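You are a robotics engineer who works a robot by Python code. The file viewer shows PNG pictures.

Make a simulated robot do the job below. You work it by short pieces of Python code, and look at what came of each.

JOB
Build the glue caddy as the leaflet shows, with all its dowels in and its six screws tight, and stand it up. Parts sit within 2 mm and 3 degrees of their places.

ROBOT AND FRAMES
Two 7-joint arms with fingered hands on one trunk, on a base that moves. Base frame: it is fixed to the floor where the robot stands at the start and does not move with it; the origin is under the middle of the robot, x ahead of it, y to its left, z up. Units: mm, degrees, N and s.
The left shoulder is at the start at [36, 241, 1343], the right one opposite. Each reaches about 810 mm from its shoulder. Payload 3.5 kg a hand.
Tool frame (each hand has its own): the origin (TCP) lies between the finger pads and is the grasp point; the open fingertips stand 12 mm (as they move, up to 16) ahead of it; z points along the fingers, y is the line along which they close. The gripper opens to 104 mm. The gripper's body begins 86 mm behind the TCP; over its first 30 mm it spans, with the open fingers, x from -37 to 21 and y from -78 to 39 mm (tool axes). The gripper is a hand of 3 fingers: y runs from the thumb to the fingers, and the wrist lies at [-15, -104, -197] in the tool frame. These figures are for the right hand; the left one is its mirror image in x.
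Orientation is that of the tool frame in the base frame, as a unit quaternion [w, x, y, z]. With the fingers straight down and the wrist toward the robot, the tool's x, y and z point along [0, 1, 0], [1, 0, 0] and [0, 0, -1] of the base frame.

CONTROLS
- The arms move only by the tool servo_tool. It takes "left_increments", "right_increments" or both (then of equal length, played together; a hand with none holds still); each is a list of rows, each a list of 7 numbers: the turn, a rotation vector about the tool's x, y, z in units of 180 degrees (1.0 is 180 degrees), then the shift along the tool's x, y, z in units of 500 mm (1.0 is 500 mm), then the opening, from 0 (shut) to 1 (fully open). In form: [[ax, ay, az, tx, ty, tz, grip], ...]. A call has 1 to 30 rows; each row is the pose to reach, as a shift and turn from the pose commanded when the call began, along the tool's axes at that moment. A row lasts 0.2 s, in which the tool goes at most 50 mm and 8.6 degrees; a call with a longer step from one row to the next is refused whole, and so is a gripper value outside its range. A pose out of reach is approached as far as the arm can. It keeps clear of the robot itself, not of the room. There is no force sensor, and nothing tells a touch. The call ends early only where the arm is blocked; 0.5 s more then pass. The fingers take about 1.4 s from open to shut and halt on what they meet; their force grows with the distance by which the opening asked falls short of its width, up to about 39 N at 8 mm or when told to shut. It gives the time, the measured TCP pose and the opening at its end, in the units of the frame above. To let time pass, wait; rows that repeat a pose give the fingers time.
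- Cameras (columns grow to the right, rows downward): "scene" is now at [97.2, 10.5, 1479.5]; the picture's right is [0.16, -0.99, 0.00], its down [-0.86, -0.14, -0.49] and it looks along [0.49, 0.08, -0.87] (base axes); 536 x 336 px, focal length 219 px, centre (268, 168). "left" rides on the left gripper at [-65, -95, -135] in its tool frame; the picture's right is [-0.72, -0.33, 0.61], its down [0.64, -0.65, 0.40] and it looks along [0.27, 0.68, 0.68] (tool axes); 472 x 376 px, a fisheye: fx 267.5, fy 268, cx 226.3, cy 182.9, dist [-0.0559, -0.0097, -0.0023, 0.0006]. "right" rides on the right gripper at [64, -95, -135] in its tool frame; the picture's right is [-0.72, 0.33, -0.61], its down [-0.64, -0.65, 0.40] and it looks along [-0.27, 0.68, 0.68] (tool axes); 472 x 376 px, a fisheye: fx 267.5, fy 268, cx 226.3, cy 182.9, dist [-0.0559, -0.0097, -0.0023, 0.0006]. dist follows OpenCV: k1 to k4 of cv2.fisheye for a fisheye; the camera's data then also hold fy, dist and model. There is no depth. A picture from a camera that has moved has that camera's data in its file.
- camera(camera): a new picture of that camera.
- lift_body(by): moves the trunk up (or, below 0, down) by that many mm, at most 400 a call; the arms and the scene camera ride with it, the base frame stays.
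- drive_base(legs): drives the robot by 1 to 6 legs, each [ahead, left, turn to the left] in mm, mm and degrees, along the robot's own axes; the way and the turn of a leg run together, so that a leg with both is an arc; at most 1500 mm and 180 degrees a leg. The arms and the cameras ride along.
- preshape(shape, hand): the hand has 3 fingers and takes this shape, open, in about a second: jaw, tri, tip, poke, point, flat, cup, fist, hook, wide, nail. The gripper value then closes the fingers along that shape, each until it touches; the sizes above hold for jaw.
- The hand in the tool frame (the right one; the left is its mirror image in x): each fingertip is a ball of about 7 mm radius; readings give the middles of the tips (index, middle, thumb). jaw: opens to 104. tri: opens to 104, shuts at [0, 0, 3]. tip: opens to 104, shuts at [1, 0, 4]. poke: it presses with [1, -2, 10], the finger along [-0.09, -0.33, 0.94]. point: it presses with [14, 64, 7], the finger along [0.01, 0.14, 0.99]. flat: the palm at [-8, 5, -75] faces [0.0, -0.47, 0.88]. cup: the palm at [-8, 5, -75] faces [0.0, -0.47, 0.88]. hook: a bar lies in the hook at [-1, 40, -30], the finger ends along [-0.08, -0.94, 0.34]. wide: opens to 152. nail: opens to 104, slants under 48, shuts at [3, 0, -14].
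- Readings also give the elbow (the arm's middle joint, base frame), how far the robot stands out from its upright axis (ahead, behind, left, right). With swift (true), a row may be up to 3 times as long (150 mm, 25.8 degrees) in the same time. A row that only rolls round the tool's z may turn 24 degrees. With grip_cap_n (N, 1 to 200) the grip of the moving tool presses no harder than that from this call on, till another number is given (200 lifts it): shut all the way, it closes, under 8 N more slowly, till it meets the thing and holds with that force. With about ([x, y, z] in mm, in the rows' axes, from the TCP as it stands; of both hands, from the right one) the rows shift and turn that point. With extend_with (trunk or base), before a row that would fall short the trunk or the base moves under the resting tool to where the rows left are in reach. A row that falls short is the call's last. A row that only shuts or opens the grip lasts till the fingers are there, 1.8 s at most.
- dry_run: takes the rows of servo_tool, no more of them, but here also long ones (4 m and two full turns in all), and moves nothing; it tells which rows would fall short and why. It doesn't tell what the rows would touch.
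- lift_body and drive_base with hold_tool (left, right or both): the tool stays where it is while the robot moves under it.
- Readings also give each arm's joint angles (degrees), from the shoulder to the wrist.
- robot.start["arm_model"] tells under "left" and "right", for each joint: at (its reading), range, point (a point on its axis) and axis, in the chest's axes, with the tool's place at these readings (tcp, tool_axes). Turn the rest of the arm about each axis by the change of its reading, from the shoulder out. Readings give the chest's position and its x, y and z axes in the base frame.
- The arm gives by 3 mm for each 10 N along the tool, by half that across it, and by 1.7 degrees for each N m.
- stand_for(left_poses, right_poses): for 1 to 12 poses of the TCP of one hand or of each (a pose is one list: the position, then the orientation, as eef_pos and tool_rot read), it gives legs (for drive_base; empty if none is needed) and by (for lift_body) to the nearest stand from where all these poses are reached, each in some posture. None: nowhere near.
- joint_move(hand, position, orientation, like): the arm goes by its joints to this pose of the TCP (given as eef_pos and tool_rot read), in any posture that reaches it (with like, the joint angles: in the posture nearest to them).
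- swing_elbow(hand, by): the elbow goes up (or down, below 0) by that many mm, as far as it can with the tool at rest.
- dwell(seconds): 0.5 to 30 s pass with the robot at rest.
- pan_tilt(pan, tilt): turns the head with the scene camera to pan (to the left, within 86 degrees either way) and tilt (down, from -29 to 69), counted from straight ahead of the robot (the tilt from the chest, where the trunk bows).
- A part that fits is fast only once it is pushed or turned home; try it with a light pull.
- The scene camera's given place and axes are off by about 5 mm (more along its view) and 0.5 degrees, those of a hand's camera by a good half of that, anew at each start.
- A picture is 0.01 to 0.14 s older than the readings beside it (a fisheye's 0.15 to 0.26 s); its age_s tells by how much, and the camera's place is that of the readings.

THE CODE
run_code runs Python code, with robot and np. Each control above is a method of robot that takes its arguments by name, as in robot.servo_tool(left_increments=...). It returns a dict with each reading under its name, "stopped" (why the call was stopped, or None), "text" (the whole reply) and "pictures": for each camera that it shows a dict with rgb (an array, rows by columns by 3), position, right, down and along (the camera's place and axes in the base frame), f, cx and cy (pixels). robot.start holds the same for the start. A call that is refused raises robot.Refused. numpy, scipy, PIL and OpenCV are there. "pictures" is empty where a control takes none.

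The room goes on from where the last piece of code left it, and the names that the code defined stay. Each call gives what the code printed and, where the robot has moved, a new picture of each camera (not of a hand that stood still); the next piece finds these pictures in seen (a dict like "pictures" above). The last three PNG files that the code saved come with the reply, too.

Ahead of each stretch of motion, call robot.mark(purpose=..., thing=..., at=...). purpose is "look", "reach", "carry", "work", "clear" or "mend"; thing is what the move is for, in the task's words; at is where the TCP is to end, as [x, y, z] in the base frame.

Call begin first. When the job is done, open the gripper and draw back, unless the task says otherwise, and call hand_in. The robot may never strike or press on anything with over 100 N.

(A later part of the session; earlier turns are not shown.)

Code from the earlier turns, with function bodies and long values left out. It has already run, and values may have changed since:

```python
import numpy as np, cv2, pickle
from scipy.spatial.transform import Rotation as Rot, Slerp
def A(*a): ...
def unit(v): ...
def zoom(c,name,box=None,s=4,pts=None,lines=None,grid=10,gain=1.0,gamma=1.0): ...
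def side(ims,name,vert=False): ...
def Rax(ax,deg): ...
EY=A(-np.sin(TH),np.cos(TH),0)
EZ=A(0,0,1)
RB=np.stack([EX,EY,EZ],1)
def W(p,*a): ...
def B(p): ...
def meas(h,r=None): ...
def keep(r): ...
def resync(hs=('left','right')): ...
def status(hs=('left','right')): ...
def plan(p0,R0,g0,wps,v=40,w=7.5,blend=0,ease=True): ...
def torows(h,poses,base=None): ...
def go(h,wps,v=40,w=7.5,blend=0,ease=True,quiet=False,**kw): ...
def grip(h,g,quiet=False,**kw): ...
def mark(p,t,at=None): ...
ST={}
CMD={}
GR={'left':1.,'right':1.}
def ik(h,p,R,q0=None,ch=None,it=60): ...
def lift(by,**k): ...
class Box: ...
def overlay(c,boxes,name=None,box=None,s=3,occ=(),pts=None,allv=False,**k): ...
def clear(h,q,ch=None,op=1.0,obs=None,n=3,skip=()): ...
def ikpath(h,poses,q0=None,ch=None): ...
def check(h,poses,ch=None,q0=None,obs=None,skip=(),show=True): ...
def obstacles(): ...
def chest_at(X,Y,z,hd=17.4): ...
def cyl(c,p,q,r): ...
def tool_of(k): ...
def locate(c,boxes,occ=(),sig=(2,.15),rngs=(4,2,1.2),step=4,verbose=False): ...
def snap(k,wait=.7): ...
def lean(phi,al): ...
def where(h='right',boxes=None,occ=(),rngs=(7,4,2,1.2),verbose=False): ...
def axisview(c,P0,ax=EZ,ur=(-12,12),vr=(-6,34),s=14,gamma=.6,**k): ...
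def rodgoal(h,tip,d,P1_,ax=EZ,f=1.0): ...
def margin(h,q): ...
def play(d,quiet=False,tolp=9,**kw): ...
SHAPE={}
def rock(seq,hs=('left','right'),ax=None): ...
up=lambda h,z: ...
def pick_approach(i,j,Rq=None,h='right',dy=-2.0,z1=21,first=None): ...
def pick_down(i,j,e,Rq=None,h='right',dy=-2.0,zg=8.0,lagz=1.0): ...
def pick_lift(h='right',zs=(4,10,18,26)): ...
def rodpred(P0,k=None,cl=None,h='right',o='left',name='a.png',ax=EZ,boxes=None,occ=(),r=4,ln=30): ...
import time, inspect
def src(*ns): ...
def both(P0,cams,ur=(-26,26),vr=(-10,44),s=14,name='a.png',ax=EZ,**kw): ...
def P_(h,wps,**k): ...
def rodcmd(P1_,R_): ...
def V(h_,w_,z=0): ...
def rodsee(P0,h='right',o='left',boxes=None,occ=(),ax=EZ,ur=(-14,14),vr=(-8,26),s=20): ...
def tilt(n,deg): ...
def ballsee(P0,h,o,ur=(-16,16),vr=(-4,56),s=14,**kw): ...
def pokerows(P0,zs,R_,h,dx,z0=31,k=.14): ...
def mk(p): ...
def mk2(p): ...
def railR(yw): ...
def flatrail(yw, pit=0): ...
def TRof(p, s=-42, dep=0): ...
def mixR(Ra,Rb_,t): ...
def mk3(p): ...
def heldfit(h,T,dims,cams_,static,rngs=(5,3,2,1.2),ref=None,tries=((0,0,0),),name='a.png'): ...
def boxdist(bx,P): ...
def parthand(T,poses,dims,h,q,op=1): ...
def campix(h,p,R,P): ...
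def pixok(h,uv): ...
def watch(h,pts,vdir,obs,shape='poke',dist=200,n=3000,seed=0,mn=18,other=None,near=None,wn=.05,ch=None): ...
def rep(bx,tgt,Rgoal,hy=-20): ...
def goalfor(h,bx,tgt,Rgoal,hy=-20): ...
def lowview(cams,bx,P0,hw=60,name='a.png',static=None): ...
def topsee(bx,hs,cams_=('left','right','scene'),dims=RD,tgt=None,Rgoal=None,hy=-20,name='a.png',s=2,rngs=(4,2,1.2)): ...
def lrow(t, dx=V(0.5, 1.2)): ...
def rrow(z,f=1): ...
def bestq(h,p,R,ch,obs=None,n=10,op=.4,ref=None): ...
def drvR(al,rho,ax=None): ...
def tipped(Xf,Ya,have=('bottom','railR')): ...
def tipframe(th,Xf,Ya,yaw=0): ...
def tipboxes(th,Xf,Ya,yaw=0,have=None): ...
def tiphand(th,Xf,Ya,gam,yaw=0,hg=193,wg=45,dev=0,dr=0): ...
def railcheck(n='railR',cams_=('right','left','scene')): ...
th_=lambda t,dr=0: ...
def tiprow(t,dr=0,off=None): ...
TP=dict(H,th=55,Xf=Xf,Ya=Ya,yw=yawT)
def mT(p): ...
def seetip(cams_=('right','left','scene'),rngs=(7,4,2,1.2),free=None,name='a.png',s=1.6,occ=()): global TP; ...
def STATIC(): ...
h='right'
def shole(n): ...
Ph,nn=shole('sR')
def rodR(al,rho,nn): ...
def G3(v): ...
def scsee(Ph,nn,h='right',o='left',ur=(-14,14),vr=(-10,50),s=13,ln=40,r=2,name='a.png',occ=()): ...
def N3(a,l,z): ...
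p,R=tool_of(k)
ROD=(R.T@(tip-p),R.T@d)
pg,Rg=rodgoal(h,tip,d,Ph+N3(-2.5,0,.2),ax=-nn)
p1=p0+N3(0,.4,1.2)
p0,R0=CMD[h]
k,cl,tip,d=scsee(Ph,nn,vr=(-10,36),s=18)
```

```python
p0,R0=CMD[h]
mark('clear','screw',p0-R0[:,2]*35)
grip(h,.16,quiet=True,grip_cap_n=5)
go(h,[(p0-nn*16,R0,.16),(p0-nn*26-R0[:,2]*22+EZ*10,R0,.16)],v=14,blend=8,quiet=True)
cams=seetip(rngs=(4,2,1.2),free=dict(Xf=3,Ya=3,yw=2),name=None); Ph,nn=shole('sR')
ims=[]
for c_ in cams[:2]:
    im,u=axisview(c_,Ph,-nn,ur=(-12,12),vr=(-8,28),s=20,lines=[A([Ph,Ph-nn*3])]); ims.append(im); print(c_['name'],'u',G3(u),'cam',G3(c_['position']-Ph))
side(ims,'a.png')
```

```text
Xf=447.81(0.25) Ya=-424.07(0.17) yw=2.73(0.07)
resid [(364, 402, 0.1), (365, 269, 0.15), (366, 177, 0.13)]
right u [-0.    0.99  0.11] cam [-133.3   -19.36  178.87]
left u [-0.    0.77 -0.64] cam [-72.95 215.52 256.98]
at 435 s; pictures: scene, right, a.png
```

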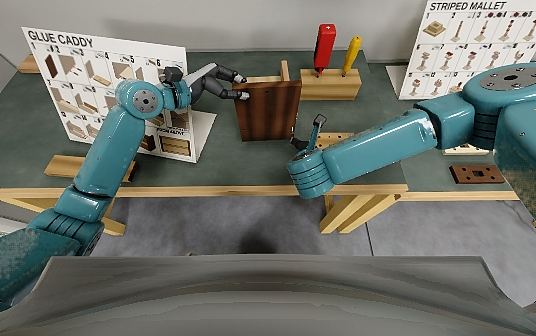

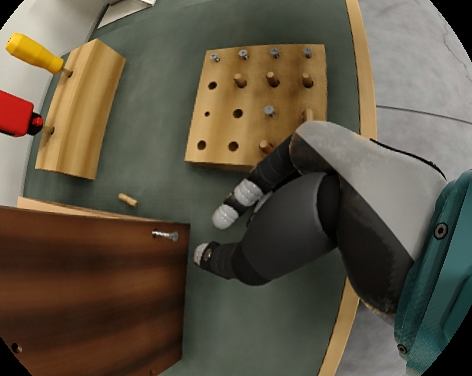

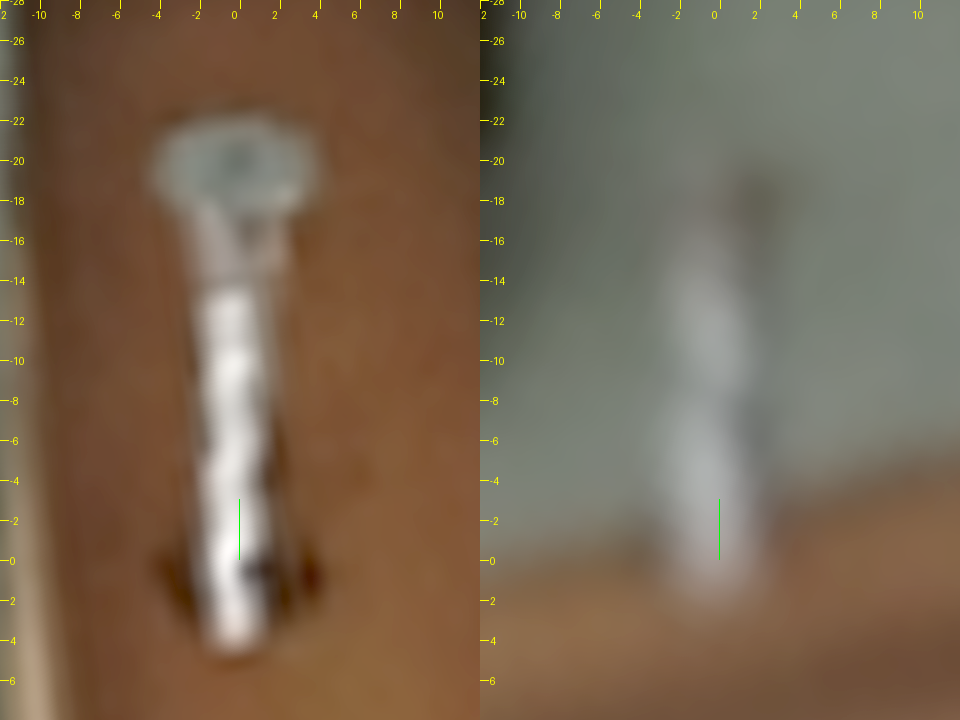

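```python
DRV=W(650.3,-590.1,800); AL=50
Rk=lean(90,AL); pk=W(650.3-4.5,-590.1,966)
p0,R0=CMD[h]
obT=obstacles()+mT(TP)[:-2]
pm=W(400,-580,965); Rm=mixR(R0,Rk,.55)
w1=[(pm,Rm,.16)]
ps=P_(h,w1); check(h,ps,obs=obT); r1=ikpath(h,ps); print(len(ps),[round(margin(h,r[0])) for r in r1])
w2=[(pk-Rk[:,2]*110-EY*6,Rk,.64),(pk-Rk[:,2]*48,Rk,.64)]
SHAPE[h]='jaw'
ps2=plan(pm,Rm,1,w2,blend=30)+[(pk,Rk,.64),(pk+EZ*70,Rk,.4)]; check(h,ps2,obs=[o for o in obT if o.name!='red'],q0=r1[-1][0]); r2=ikpath(h,ps2,q0=r1[-1][0]); print(len(ps2),[round(margin(h,r[0])) for r in r2],r2[-2][0].round(0))
print([clear(h,r[0],None,p_[2],obT,n=4)[0] for r,p_ in zip(r2,ps2)][::2])
SHAPE[h]=None
print(robot.dry_run(right_increments=torows(h,(ps+ps2)[::2]+ps2[-2:]))['text'][:200])
```

```text
right ik err 0.1 0.0 q end [ 75.  54. -84. 129.  52. -62. -89.] elbow [ 172. -893. 1155.] [(4, 'fing', 'block'), (49, 'palm', 'block'), (52, 'fing', 'table'), (55, 'thumb', 'block')]
13 [25, 24, 22, 21, 20, 19, 18, 17, 16, 16, 15, 15, 15]
right ik err 0.0 0.0 q end [ 79.  31. -66.  64.  92. -40. -89.] elbow [ 246. -801. 1154.] [(16, 'fing', 'side'), (20, 'thumb', 'yellow'), (42, 'palm', 'yellow'), (66, 'fing', 'block')]
15 [17, 20, 24, 27, 31, 35, 38, 42, 46, 50, 58, 62, 60, 52, 54] [ 71.  29. -64.  59.  94. -36. -98.]
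[(66, 'fing', 'block'), (54, 'fing', 'side'), (23, 'fing', 'side'), (17, 'fing', 'side'), (46, 'fing', 'side'), (48, 'thumb', 'red'), (25, 'thumb', 'red'), (-12, 'thumb', 'red')]
every row is in reach
right fingertips at the last pose, as now bent (base frame): [[791.0, -355.0, 1032.0], [765.0, -382.0, 1072.0], [800.0, -385.0, 1034.0]]
at 435 s; pictures: scene
```

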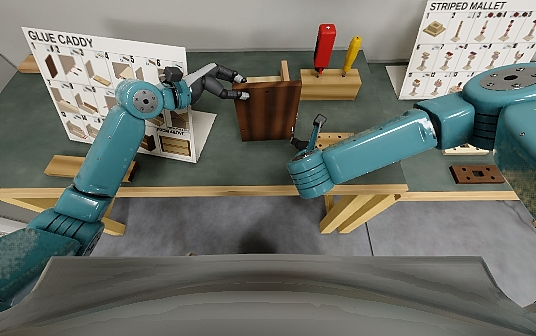

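```python
pm=W(405,-598,965)
mark('reach','screwdriver',pk)
go(h,[(p0+(pm-p0)*.25+EZ*14,mixR(R0,Rm,.2),.16),(pm,Rm,.16)],blend=15,quiet=True)
keep(robot.preshape(shape='jaw',hand='right')); GR[h]=1.
w2=[(W(470,-606,1000),mixR(Rm,Rk,.55),.64),(pk-Rk[:,2]*100-EY*4,Rk,.64),(pk-Rk[:,2]*48,Rk,.64)]
ps=P_(h,w2,blend=25); check(h,ps,obs=obT)
play({h:ps},quiet=True,grip_cap_n=200)
def drvbox(p): return Box('drv',W(p['dX'],p['dY'],p['dz']),Rax(EZ,p['da'])@RB,(39,39,109))
k,p,R=where(h); print('tcp-target',B(p-(pk-Rk[:,2]*48)))
overlay(k,STATIC()+[drvbox(dict(dX=650.3,dY=-590.1,dz=973.5,da=0))],'a.png',s=2,gamma=.7)
```

```text
right ik err 0.0 0.0 q end [ 73.  38. -69.  76.  86. -34. -81.] elbow [ 223. -830. 1135.] [(25, 'thumb', 'red'), (29, 'fing', 'red'), (31, 'fing', 'side'), (42, 'thumb', 'yellow')]
tcp-target [-0.1   0.42  1.64]
at 442 s; pictures: scene, right, a.png
```

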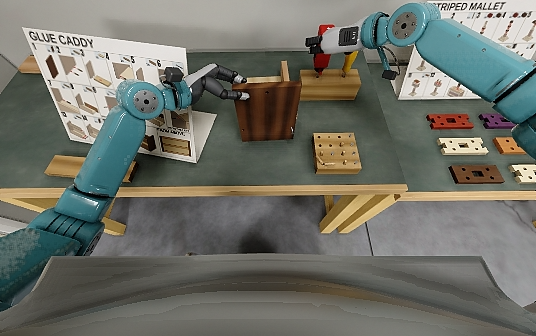

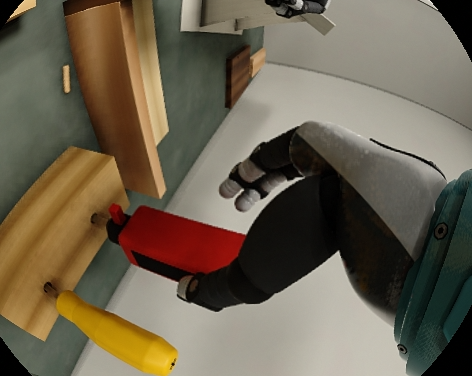

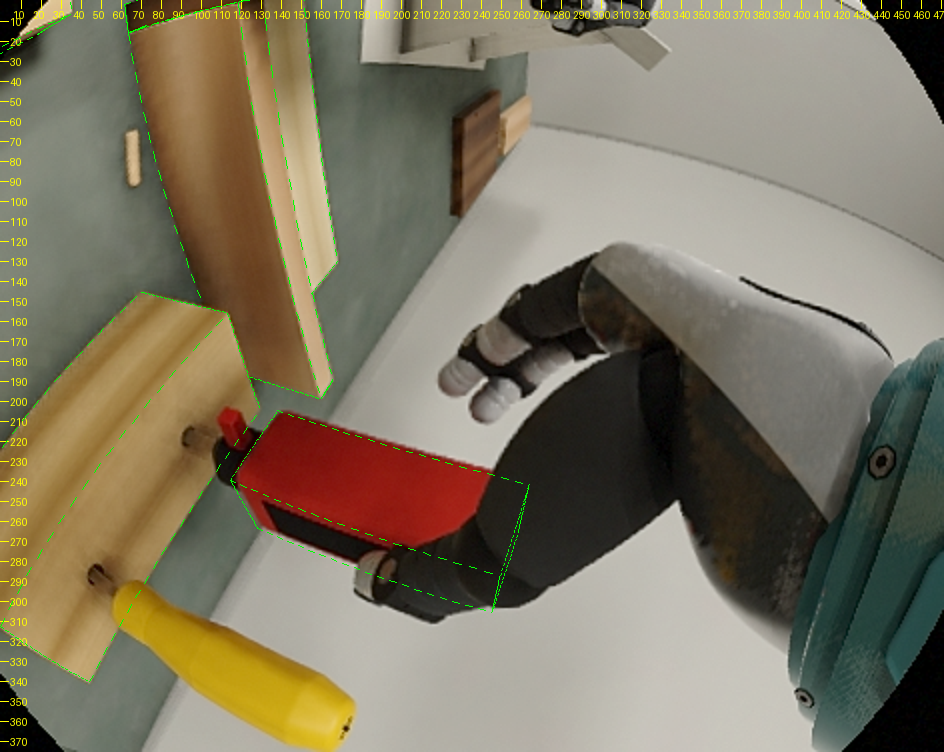

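```python
go(h,[(pk-EZ*1.5,Rk,.6)],v=16,quiet=True)
grip(h,0,grip_cap_n=14); print(ST['r']['right_fingertips'])
k1=snap(h); time.sleep(.33); k2=snap(h)
p,R=tool_of(locate(k2,STATIC(),sig=(2.5,.3),rngs=(7,4,2,1.2))); print([B(p+R@t).round(1) for t in A(ST['r']['right_fingertips'])])
side([zoom(c_,None,(60,150,300,330),4,gamma=.7) for c_ in (k1,k2)],'a.png')
```

```text
right bench [ 644.29 -591.85  963.8 ] off [-1.51 -1.75 -0.7 ] ang [ 0.41 -0.08 -0.07] open 36.9 q [71.2, 29.0, -65.3, 59.2, 95.6, -34.4, -98.7] elbow [ 239. -791. 1123.]
t 445.1 robot bench [ -71.88 -420.65] head 17.0 chest z 1228.4 stopped None
[[6.0, 24.3, 3.2], [-11.5, 24.6, 4.0], [-0.1, -28.3, 2.5]]
[array([ 643.7, -565.5,  958.4]), array([ 655.5, -565.4,  971.3]), array([ 646.8, -618.2,  963.1])]
at 445 s; pictures: scene, right, a.png
```

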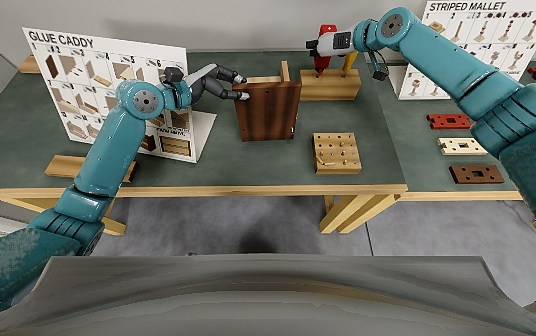

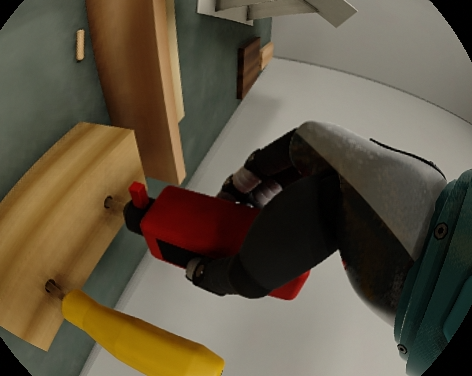

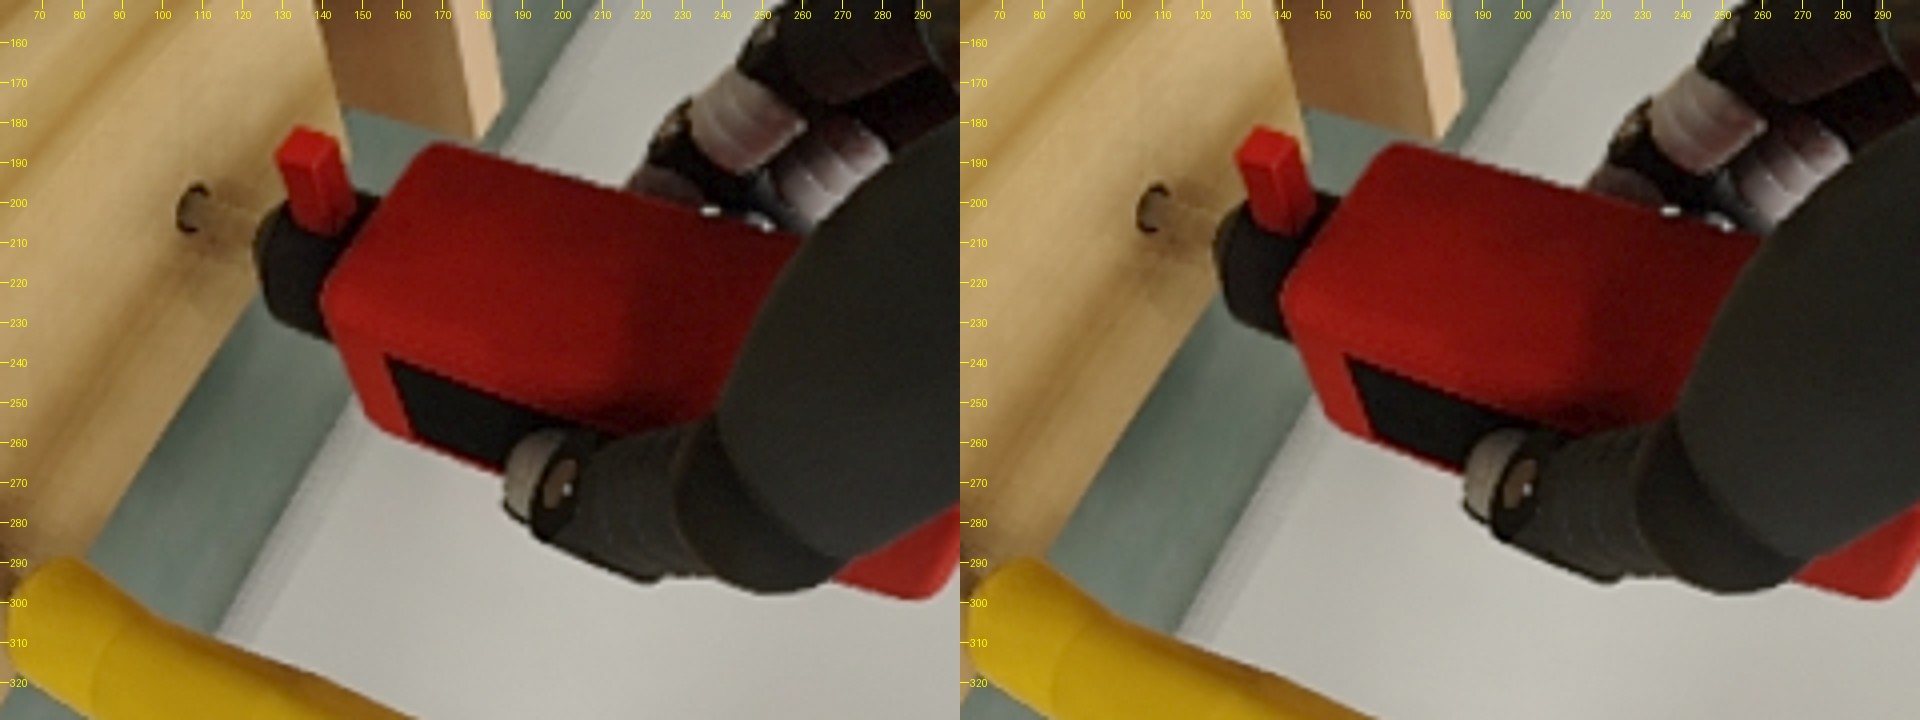

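```python
p0,R0=CMD[h]
play({h:[(p0,R0,0)]*2},quiet=True,grip_cap_n=200)
k1=snap(h); time.sleep(.33); k2=snap(h)
mark('carry','screwdriver',W(300,-500,858))
play({h:[(p0+EZ*z+EY*.8*min(1,z/10),R0,0) for z in (3,9,17,26,35,43,48,50)]},quiet=True)
k,p,R=where(h); print(ST['r']['right_opening'],ST['r']['right_fingertips'],'vis-cmd',B(p-CMD[h][0]))
side([zoom(c_,None,(60,150,260,330),3,gamma=.7) for c_ in (k1,k2,k)],'a.png')
cl=locate(snap('left'),STATIC(),sig=(2.5,.3),rngs=(7,4,2,1.2))
both(DRV+EZ*70,(k,cl),ur=(-35,35),vr=(-15,110),s=6,name='b.png')
```

```text
28.7 [[0.2, 23.1, 3.6], [-12.5, 23.4, 4.1], [-0.9, -27.6, 3.0]] vis-cmd [-0.54 -1.38  0.24]
right u [-0.48 -0.88  0.  ] cam [154.67 -83.75 182.58]
left u [ 0.78 -0.63  0.  ] cam [262.4  323.54 245.48]
at 448 s; pictures: scene, right, a.png, b.png
```

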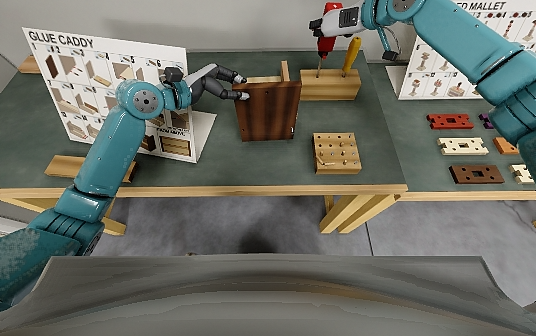

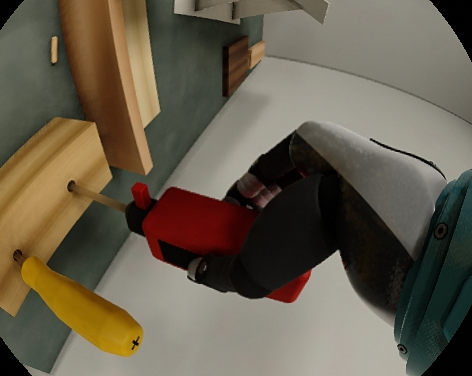

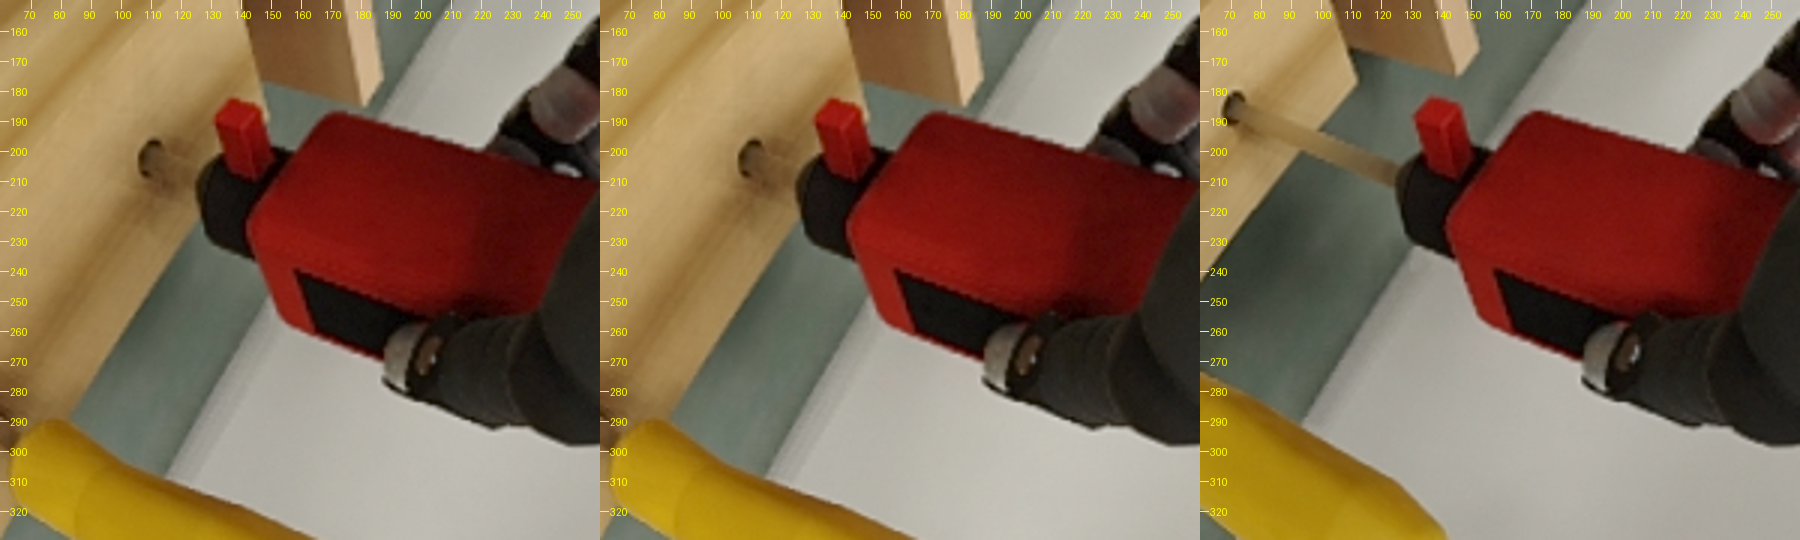

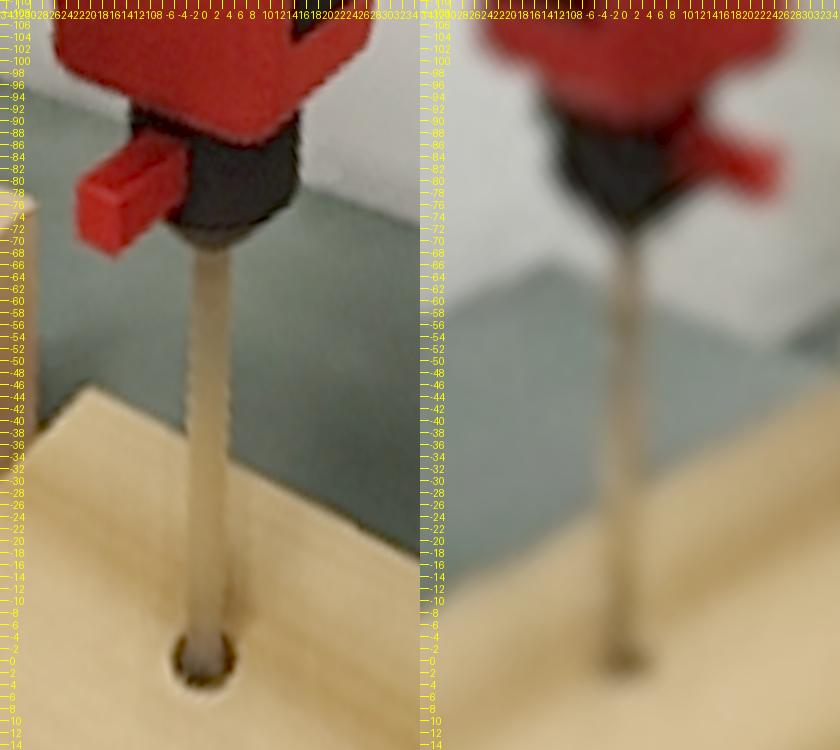

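```python
p1=CMD[h][0]
play({h:[(p1+EZ*z,R0,0) for z in (4,12,20,25,27)]},quiet=True)
k,p,R=where(h); print(ST['r']['right_opening'],ST['r']['right_fingertips'],'vis-cmd',B(p-CMD[h][0]))
cl=locate(snap('left'),STATIC(),sig=(2.5,.3),rngs=(7,4,2,1.2))
both(DRV+EZ*70,(k,cl),ur=(-16,16),vr=(-8,50),s=14,name='b.png')
both(DRV+EZ*70,(k,cl),ur=(-35,35),vr=(60,200),s=6,name='a.png')
```

```text
28.4 [[4.6, 22.9, 4.0], [-10.8, 23.3, 4.0], [-0.9, -27.6, 3.0]] vis-cmd [-0.87 -0.76  1.73]
right u [-0.47 -0.88  0.  ] cam [154.93 -83.28 210.84]
left u [ 0.78 -0.63  0.  ] cam [262.41 323.49 245.43]
right u [-0.47 -0.88  0.  ] cam [154.93 -83.28 210.84]
left u [ 0.78 -0.63  0.  ] cam [262.41 323.49 245.43]
at 450 s; pictures: scene, right, b.png, a.png
```

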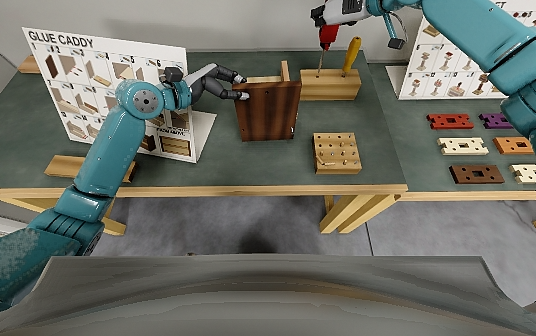

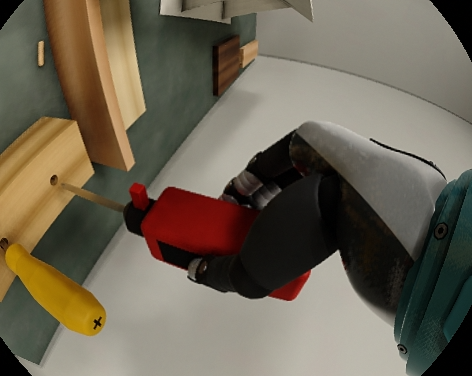

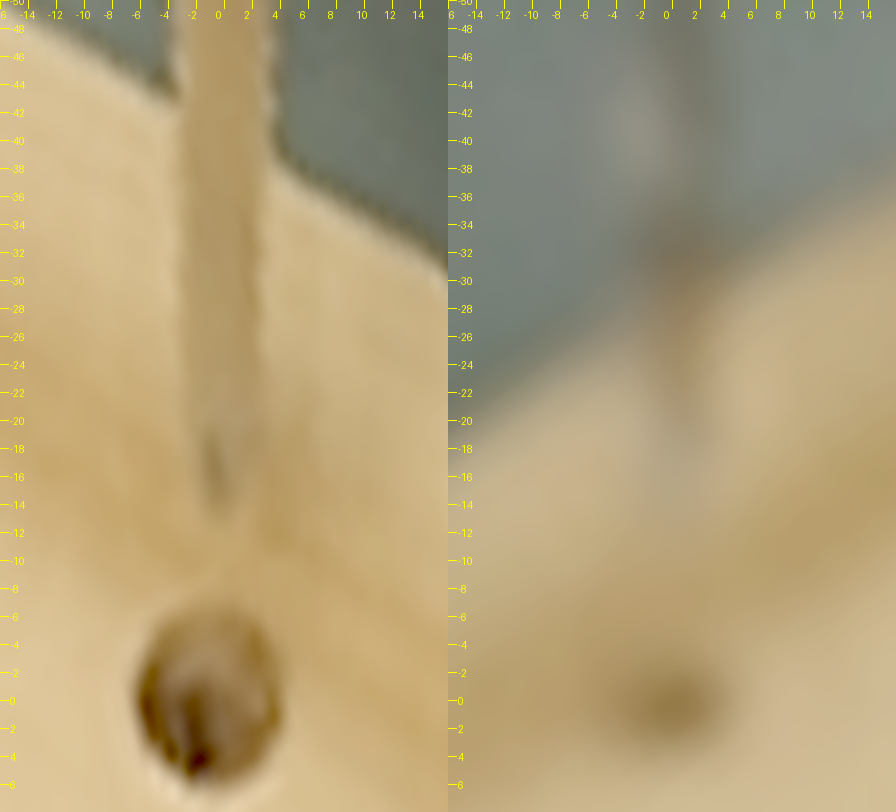

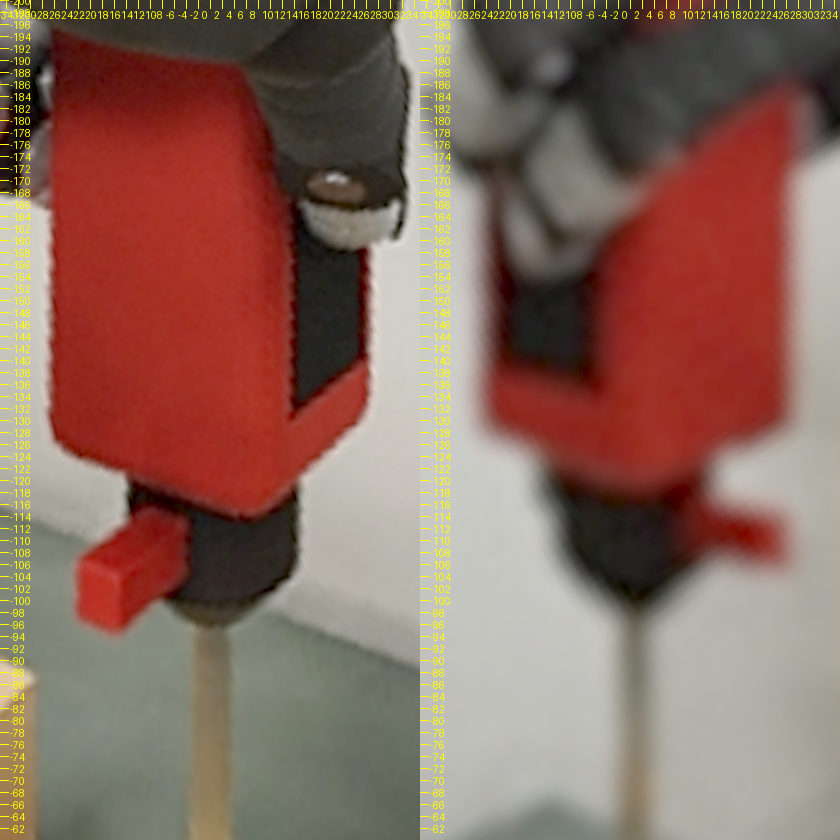

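```python
tip=DRV+V(.58,-.08,82.5); d=unit(V(.44,-1.83,83.5)); ROD=(R.T@(tip-p),R.T@d); BIT0=ROD; print(ROD)
RACKH=DRV+V(.4,.8,70)
def drvclear(poses,obs):
    w={}
    for p_,R_,_ in poses:
        t=p_+R_@ROD[0]; d_=R_@ROD[1]
        for s0,s1,r in ((0,87,4),(87,112,29),(112,222,27)):
            P=t+np.linspace(s0+(r if r>5 else 0)*.3,s1-(r if r>5 else 0)*.3,8)[:,None]*d_
            for o in obs: w[o.name]=min(w.get(o.name,999),round(boxdist(o,P).min()-r))
    return sorted((v,k_) for k_,v in w.items())[:4]
Ph,nn=shole('sR'); Phead=Ph-nn*19.7
obT=[o for o in obstacles() if o.name!='red']+mT(TP)[:-2]
p0,R0=CMD[h]
for rho in (35,50):
    Ri=rodR(AL,rho,nn)
    wps=[(W(520,-612,1045),mixR(R0,Ri,.12),0),(W(330,-575,985),mixR(R0,Ri,.6),0),(Phead-nn*32+EZ*22-Ri@ROD[0],Ri,0),(Phead-nn*9-Ri@ROD[0],Ri,0)]
    ps=P_(h,wps,blend=25); print(rho,len(ps),np.degrees(Rot.from_matrix(Ri@R0.T).magnitude())); ps_=[(a,b,.4) for a,b,_ in ps]
    check(h,ps_+[(Ph-Ri@ROD[0],Ri,.4)],obs=obT); rr=ikpath(h,ps); print([round(margin(h,r[0])) for r in rr]); print(drvclear(ps,obT))
    print(robot.dry_run(right_increments=torows(h,ps[:30]))['text'][:200])
```

```text
(array([119.79,  -0.31, 107.28]), array([-0.76, -0.02, -0.65]))
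35 23 144.36516365868565
right ik err 20.6 2.6 q end [  59.   42. -105.  134.    9.  -79. -139.] elbow [ 175. -846. 1073.] [(22, 'fing', 'table'), (36, 'fing', 'block'), (51, 'fing', 'side'), (58, 'thumb', 'yellow')]
[59, 59, 48, 39, 34, 30, 25, 21, 16, 12, 8, 4, 1, 1, 1, 1, 1, 1, 1, 1, 1, 4, 6]
[(8, 'rack'), (25, 'side'), (29, 'table'), (31, 'block')]
right hand would fall short: row 14, 15, 16, 17, 18, 19, 20, 21, 22 (row 14: joint 4 at its end (1 is at the shoulder); short by 21.0 mm and 7.0 degrees; another posture of the arm reaches the last po
50 25 154.60635005230725
right ik err 12.0 2.0 q end [  70.   29. -113.  132.   19.  -96. -136.] elbow [ 227. -790. 1092.] [(34, 'fing', 'table'), (35, 'fing', 'block'), (51, 'fing', 'side'), (58, 'thumb', 'yellow')]
[58, 60, 50, 41, 37, 33, 29, 25, 21, 17, 13, 9, 6, 2, 1, 1, 1, 1, 1, 1, 1, 1, 3, 7, 8]
[(7, 'rack'), (25, 'side'), (29, 'table'), (31, 'block')]
right hand would fall short: row 15, 16, 17, 18, 19, 20, 21, 22, 23, 24, 25 (row 15: joint 4 at its end (1 is at the shoulder); short by 5.0 mm and 2.0 degrees; the last pose is in reach with the trun
at 450 s; pictures: scene
```

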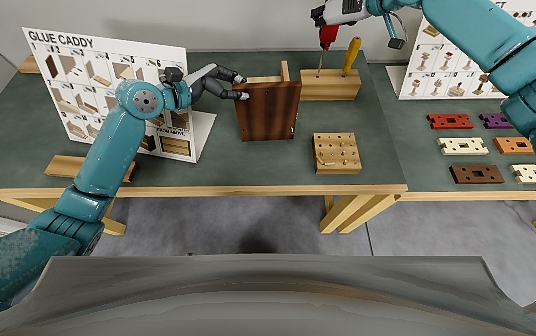

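```python
for dz in (0,45):
  ch=chest_at(-72,-421,1228+dz,17.0)
  q0=ik(h,p0+EZ*dz,R0,ch=ch)[0]
  for rho in (45,55):
    Ri=rodR(AL,rho,nn)
    wps=[(W(535,-615,1048),mixR(R0,Ri,.12),0),(W(420,-590,990),mixR(R0,Ri,.65),0),(W(300,-548,895),Ri,0),(Phead-nn*14+N3(0,-16,6)-Ri@ROD[0],Ri,0),(Phead-nn*8-Ri@ROD[0],Ri,0)]
    ps=plan(p0+EZ*dz,R0,0,wps,blend=20); ps_=[(a,b,.4) for a,b,_ in ps]; print(dz,rho,len(ps))
    check(h,ps_,obs=obT,ch=ch,q0=q0); rr=ikpath(h,ps,ch=ch,q0=q0); print([round(margin(h,r[0])) for r in rr]); print(drvclear(ps,obT))
    if dz==0: print(robot.dry_run(right_increments=torows(h,ps[:30]))['text'][:200])
```

```text
0 45 25
right ik err 0.0 0.0 q end [  65.   33. -114.  137.   11.  -95. -135.] elbow [ 207. -807. 1076.] [(33, 'fing', 'block'), (46, 'fing', 'table'), (55, 'fing', 'side'), (58, 'thumb', 'yellow')]
[59, 60, 49, 44, 42, 39, 37, 35, 32, 30, 28, 25, 23, 20, 17, 14, 11, 8, 6, 5, 3, 3, 3, 5, 7]
[(8, 'rack'), (15, 'block'), (22, 'side'), (29, 'table')]
every row is in reach
right fingertips at the last pose, as now bent (base frame): [[414.0, -420.0, 842.0], [401.0, -417.0, 835.0], [396.0, -387.0, 875.0]]
0 55 26
right ik err 0.2 0.0 q end [  71.   24. -118.  134.   21. -104. -131.] elbow [ 238. -762. 1089.] [(39, 'fing', 'block'), (53, 'fing', 'table'), (56, 'fing', 'side'), (58, 'thumb', 'yellow')]
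[59, 61, 50, 45, 43, 41, 39, 37, 35, 33, 30, 28, 26, 23, 21, 18, 15, 12, 9, 8, 6, 5, 5, 6, 8, 10]
[(8, 'rack'), (15, 'block'), (22, 'side'), (29, 'table')]
right hand would fall short: row 25, 26 (row 25: the arm would meet the robot's body; short by 13.0 mm and 0.0 degrees; the last pose is in reach with the trunk moved by 50.0 mm; with extend_with the 
45 45 25
right ik err 0.1 0.0 q end [  59.   33. -114.  128.    7.  -87. -136.] elbow [ 183. -807. 1105.] [(33, 'fing', 'block'), (46, 'fing', 'table'), (55, 'fing', 'side'), (71, 'thumb', 'block')]
[57, 64, 55, 49, 47, 45, 42, 40, 38, 35, 33, 30, 28, 26, 23, 20, 18, 15, 14, 12, 12, 12, 12, 14, 16]
[(15, 'block'), (22, 'side'), (29, 'table'), (31, 'railR')]
45 55 26
right ik err 0.2 0.0 q end [  65.   24. -119.  126.   15.  -97. -134.] elbow [ 214. -765. 1115.] [(39, 'fing', 'block'), (53, 'fing', 'table'), (56, 'fing', 'side'), (72, 'thumb', 'block')]
[56, 63, 56, 50, 48, 46, 44, 42, 40, 38, 35, 33, 31, 28, 26, 23, 20, 18, 16, 15, 14, 13, 13, 14, 17, 18]
[(15, 'block'), (22, 'side'), (29, 'table'), (30, 'railR')]
at 450 s; pictures: scene
```

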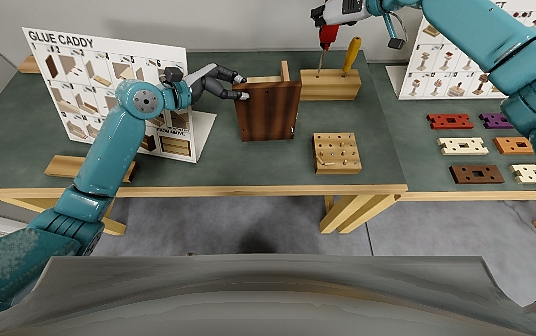

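```python
CL=CMD['left']
lift(45,hold_tool='left'); print(ST['r']['text'][:150]); resync(); status(); print(B(CMD['left'][0]-CL[0]))
p0,R0=CMD[h]
Ri=rodR(AL,48,nn)
wps=[(W(535,-615,1060),mixR(R0,Ri,.14),0),(W(420,-590,995),mixR(R0,Ri,.65),0),(W(300,-546,900),Ri,0),(Phead-nn*15+N3(0,-16,8)-Ri@ROD[0],Ri,0),(Phead-nn*9-Ri@ROD[0],Ri,0)]
ps=P_(h,wps,blend=20); print(len(ps),drvclear(ps,obT)); print(robot.dry_run(right_increments=torows(h,ps[:30]))['text'][:200])
```

```text
left bench [ 455.77 -373.48  990.9 ] off [0. 0. 0.] ang [0. 0. 0.] open 10.0 q [25.8, 23.1, -24.9, 96.9, 62.6, -45.2, 41.6] elbow [ 108.  -76. 1014.]
right bench [ 645.03 -588.84 1084.5 ] off [0. 0. 0.] ang [0. 0. 0.] open 27.6 q [67.5, 21.8, -38.7, 59.8, 73.5, -54.2, -93.8] elbow [ 239. -760. 1161.]
t 451.1 robot bench [ -71.88 -420.65] head 17.0 chest z 1271.7 stopped None
t: 451.1
left_eef_pos: [546.6, -220.1, 990.9]
left_tool_rot: [0.412, 0.498, 0.688, -0.33]
left_opening: 10.0
left_shape: jaw
left_fingertips: [[-5.2, 
left bench [ 455.77 -373.48  990.9 ] off [0. 0. 0.] ang [0. 0. 0.] open 10.0 q [25.8, 23.1, -24.9, 96.9, 62.6, -45.2, 41.6] elbow [ 108.  -76. 1014.]
right bench [ 645.03 -588.84 1084.5 ] off [0. 0. 0.] ang [0. 0. 0.] open 27.6 q [67.5, 21.8, -38.7, 59.8, 73.5, -54.2, -93.8] elbow [ 239. -760. 1161.]
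t 451.1 robot bench [ -71.88 -420.65] head 17.0 chest z 1271.7 stopped None
[-0.7   2.22  2.01]
25 [(17, 'block'), (23, 'side'), (29, 'table'), (31, 'railR')]
every row is in reach
right fingertips at the last pose, as now bent (base frame): [[415.0, -422.0, 844.0], [402.0, -420.0, 837.0], [396.0, -387.0, 876.0]]
at 451 s; pictures: scene, right
```

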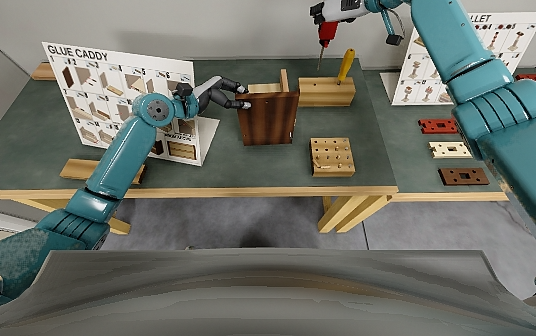

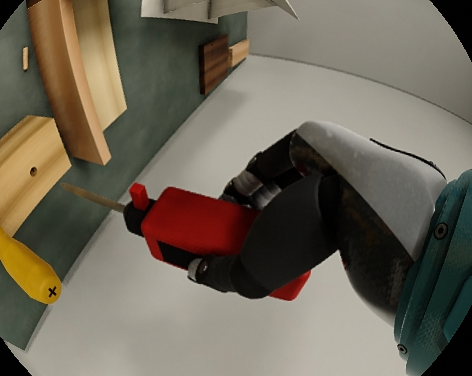

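```python
print([ (i,B(a+b@ROD[0]).round(0).tolist()) for i,(a,b,_) in enumerate(ps)][12:])
play({h:ps[:17]},quiet=True)
k=snap(h); p,R=meas(h)
def bitview(k,h='right',ROD_=None,s=5,name='a.png'):
    ROD_=ROD_ or ROD; p,R=tool_of(k) if '_p0' in k else meas(h); t=p+R@ROD_[0]; d=R@ROD_[1]
    return zoom(k,name,(40,150,260,310),s,lines=cyl(k,t,t+d*87,3.2),gamma=.7)
k,p,R=where(h); bitview(k); print(ST['r']['right_opening'],ST['r']['right_fingertips'])
```

```text
[(12, [556.0, -667.0, 928.0]), (13, [554.0, -660.0, 932.0]), (14, [548.0, -649.0, 933.0]), (15, [539.0, -635.0, 930.0]), (16, [528.0, -620.0, 927.0]), (17, [517.0, -604.0, 923.0]), (18, [504.0, -586.0, 918.0]), (19, [490.0, -568.0, 913.0]), (20, [474.0, -549.0, 906.0]), (21, [455.0, -530.0, 895.0]), (22, [428.0, -517.0, 874.0]), (23, [420.0, -505.0, 862.0]), (24, [423.0, -496.0, 858.0])]
28.1 [[-0.2, 22.4, 4.0], [-13.5, 18.5, 1.9], [10.2, -26.2, 2.5]]
at 455 s; pictures: scene, right, a.png
```

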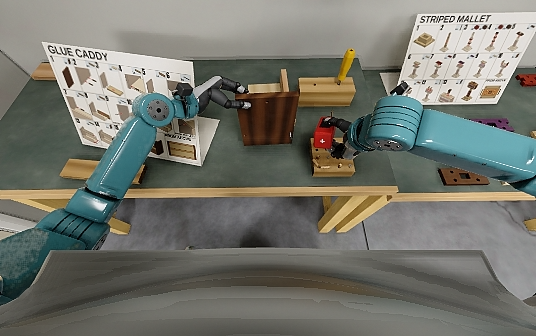

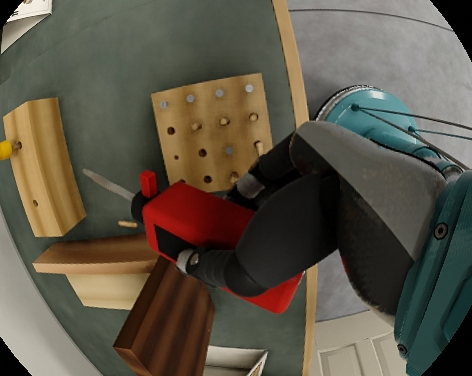

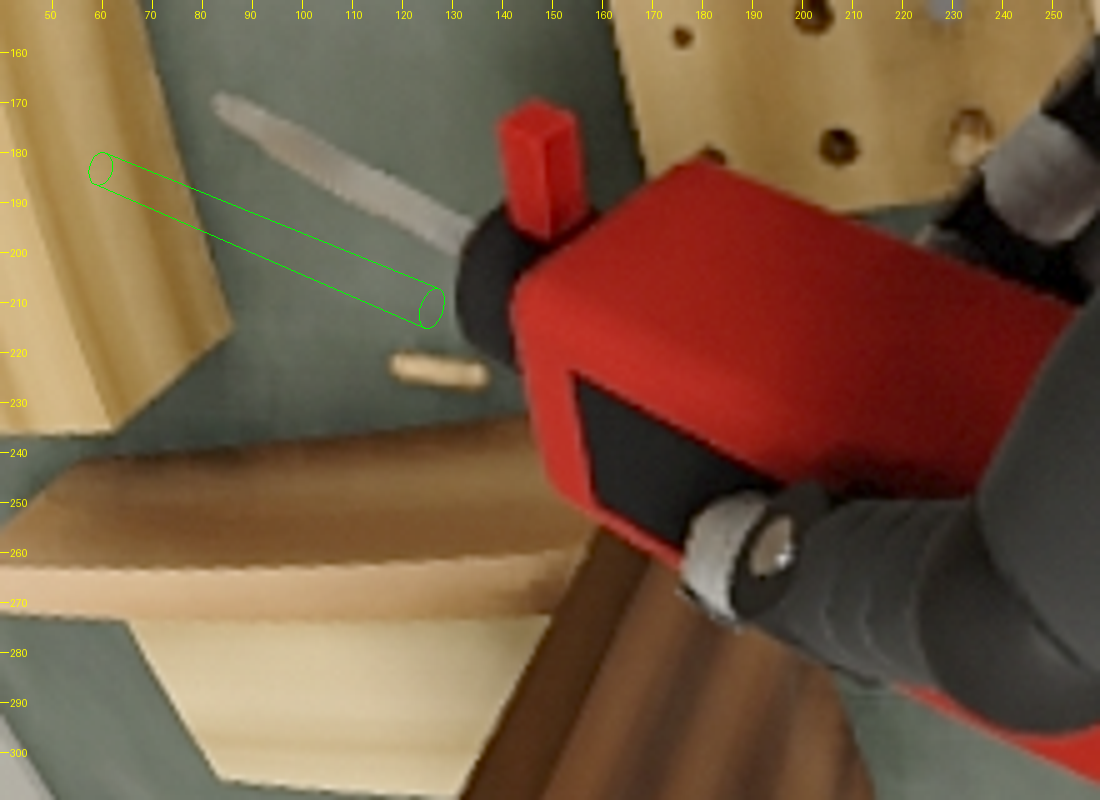

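```python
mark('mend','screwdriver',CMD[h][0])
play({h:[(*CMD[h],0)]*3},quiet=True,grip_cap_n=24)
k,p,R=where(h); bitview(k); print(ST['r']['right_opening'],ST['r']['right_fingertips'],ST['r']['left_opening'])
```

```text
30.2 [[6.6, 23.1, 4.5], [-11.5, 23.9, 4.8], [-2.2, -26.5, 3.4]] 10.0
at 456 s; pictures: scene, a.png
```

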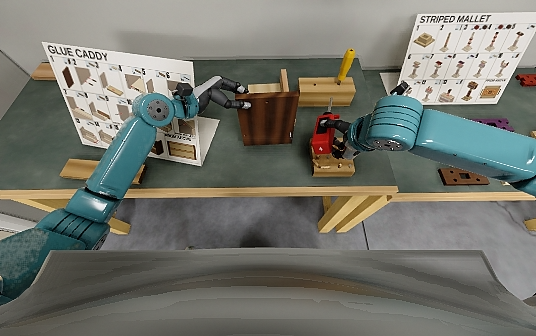

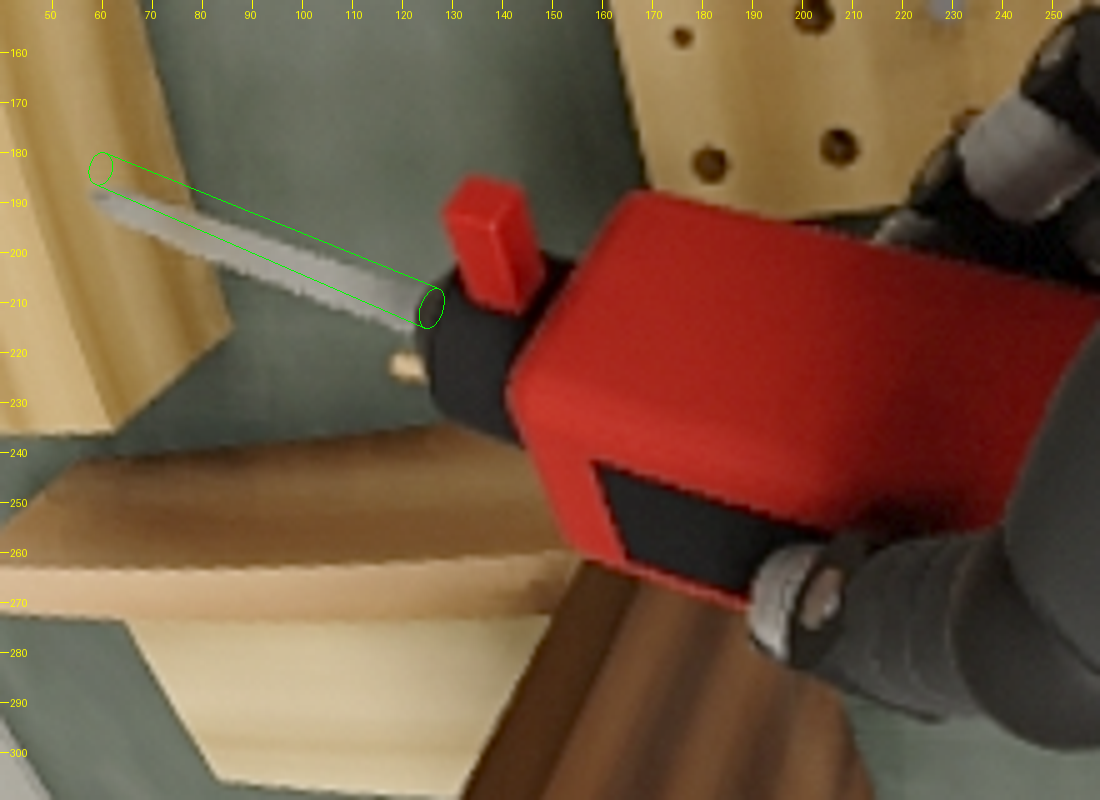

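```python
mark('carry','screwdriver',Phead-Ri@ROD[0])
rest=ps[17:]; p0,R0=CMD[h]
play({h:[((p0*.55+rest[0][0]*.45),mixR(R0,rest[0][1],.45),0)]+rest},quiet=True)
cams=seetip(rngs=(4,2,1.2),free=dict(Xf=3,Ya=3,yw=2),name=None); Ph,nn=shole('sR'); Phead=Ph-nn*19.7
k,cl,tip,d=scsee(Ph,nn,ur=(-16,16),vr=(-6,110),s=8,ln=87); print(ST['r']['right_fingertips']); status()
```

```text
Xf=448.25(0.28) Ya=-423.78(0.20) yw=2.56(0.09)
resid [(379, 338, 0.08), (380, 301, 0.17), (381, 191, 0.12)]
tip-hole (in,left,up) [-31.75   2.11  -0.1 ] dir [1. 0. 0.] vis-cmd [-2.81  2.6  -0.25] open 31.4
right u [0.   0.98 0.18] cam [-232.76  -31.11  168.94]
left u [ 0.    0.77 -0.64] cam [-73.24 214.76 257.21]
[[6.0, 23.1, 3.7], [-11.5, 23.9, 4.8], [0.1, -26.9, 2.7]]
left bench [ 455.86 -373.51  990.9 ] off [ 0.1  -0.03  0.  ] ang [0.19 0.01 0.07] open 10.0 q [25.8, 23.1, -24.9, 96.9, 62.5, -45.2, 41.6] elbow [ 108.  -76. 1014.]
right bench [ 258.78 -509.5   858.6 ] off [-3.48  0.05 -0.33] ang [ 0.11 -0.07 -0.15] open 31.4 q [42.2, 34.4, -97.1, 127.5, 1.5, -92.8, -152.0] elbow [ 133. -813. 1060.]
t 458.5 robot bench [ -71.88 -420.65] head 17.0 chest z 1271.8 stopped None
at 459 s; pictures: scene, right, a.png
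```

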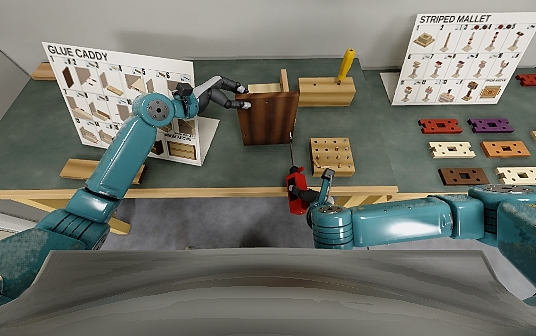

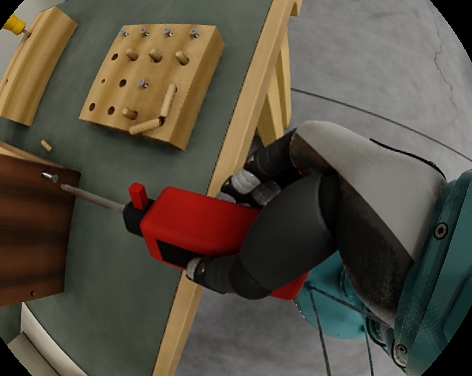

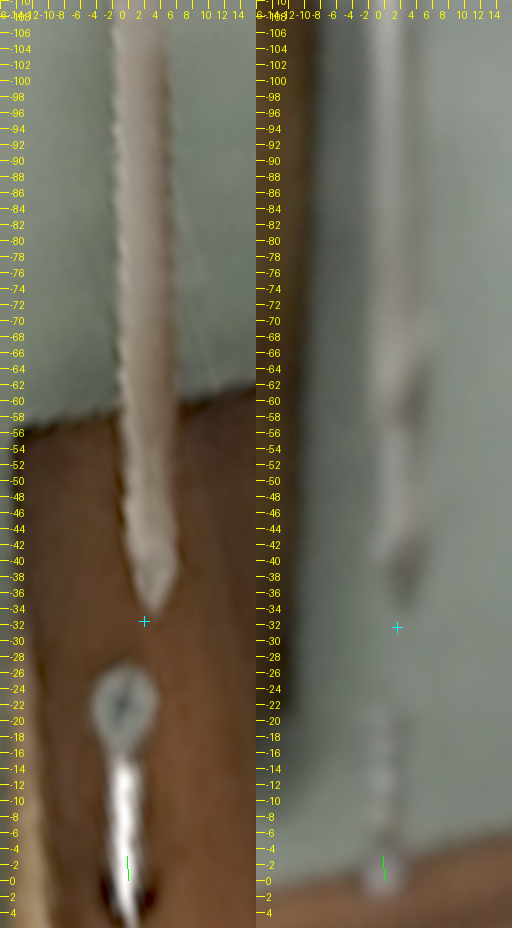

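```python
p,R=tool_of(k); tip=Ph+N3(-33.7,3.28,.5); d=-unit(N3(66.5,1.66,.43)); ROD=(R.T@(tip-p),R.T@d); print(ROD)
pg,Rg=rodgoal(h,tip,d,Ph+N3(-24,-.26,-.7),ax=-nn)
psr=P_(h,[(pg,Rg,None)],v=4,w=1); pl,Rl=CMD['left']; n_=len(psr)
play({h:psr,'left':[(pl-EZ*4*(i+1)/n_,Rl,0) for i in range(n_)]},quiet=True)
cams=seetip(rngs=(4,2,1.2),free=dict(Xf=3,Ya=3,yw=2),name=None); Ph,nn=shole('sR')
k,cl,tip,d=scsee(Ph,nn,ur=(-12,12),vr=(-4,50),s=17,ln=87); print('left lag',B(meas('left')[0]-CMD['left'][0]),ST['r']['left_opening'],ST['r']['right_fingertips'])
```

```text
(array([118.1 ,  -1.63, 106.3 ]), array([-0.75, -0.  , -0.66]))
Xf=448.41(0.27) Ya=-423.86(0.19) yw=2.56(0.09)
resid [(384, 348, 0.08), (385, 287, 0.18), (386, 192, 0.11)]
tip-hole (in,left,up) [-22.67  -0.42   1.48] dir [1. 0. 0.] vis-cmd [-1.25  2.38  1.33] open 31.4
right u [0.   0.99 0.17] cam [-222.08  -29.61  170.47]
left u [ 0.    0.76 -0.65] cam [-73.33 215.71 255.09]
left lag [ 1.37 -0.32  3.1 ] 9.3 [[6.0, 23.1, 3.7], [-11.5, 23.9, 4.8], [0.1, -26.9, 2.7]]
at 460 s; pictures: scene, right, a.png
```

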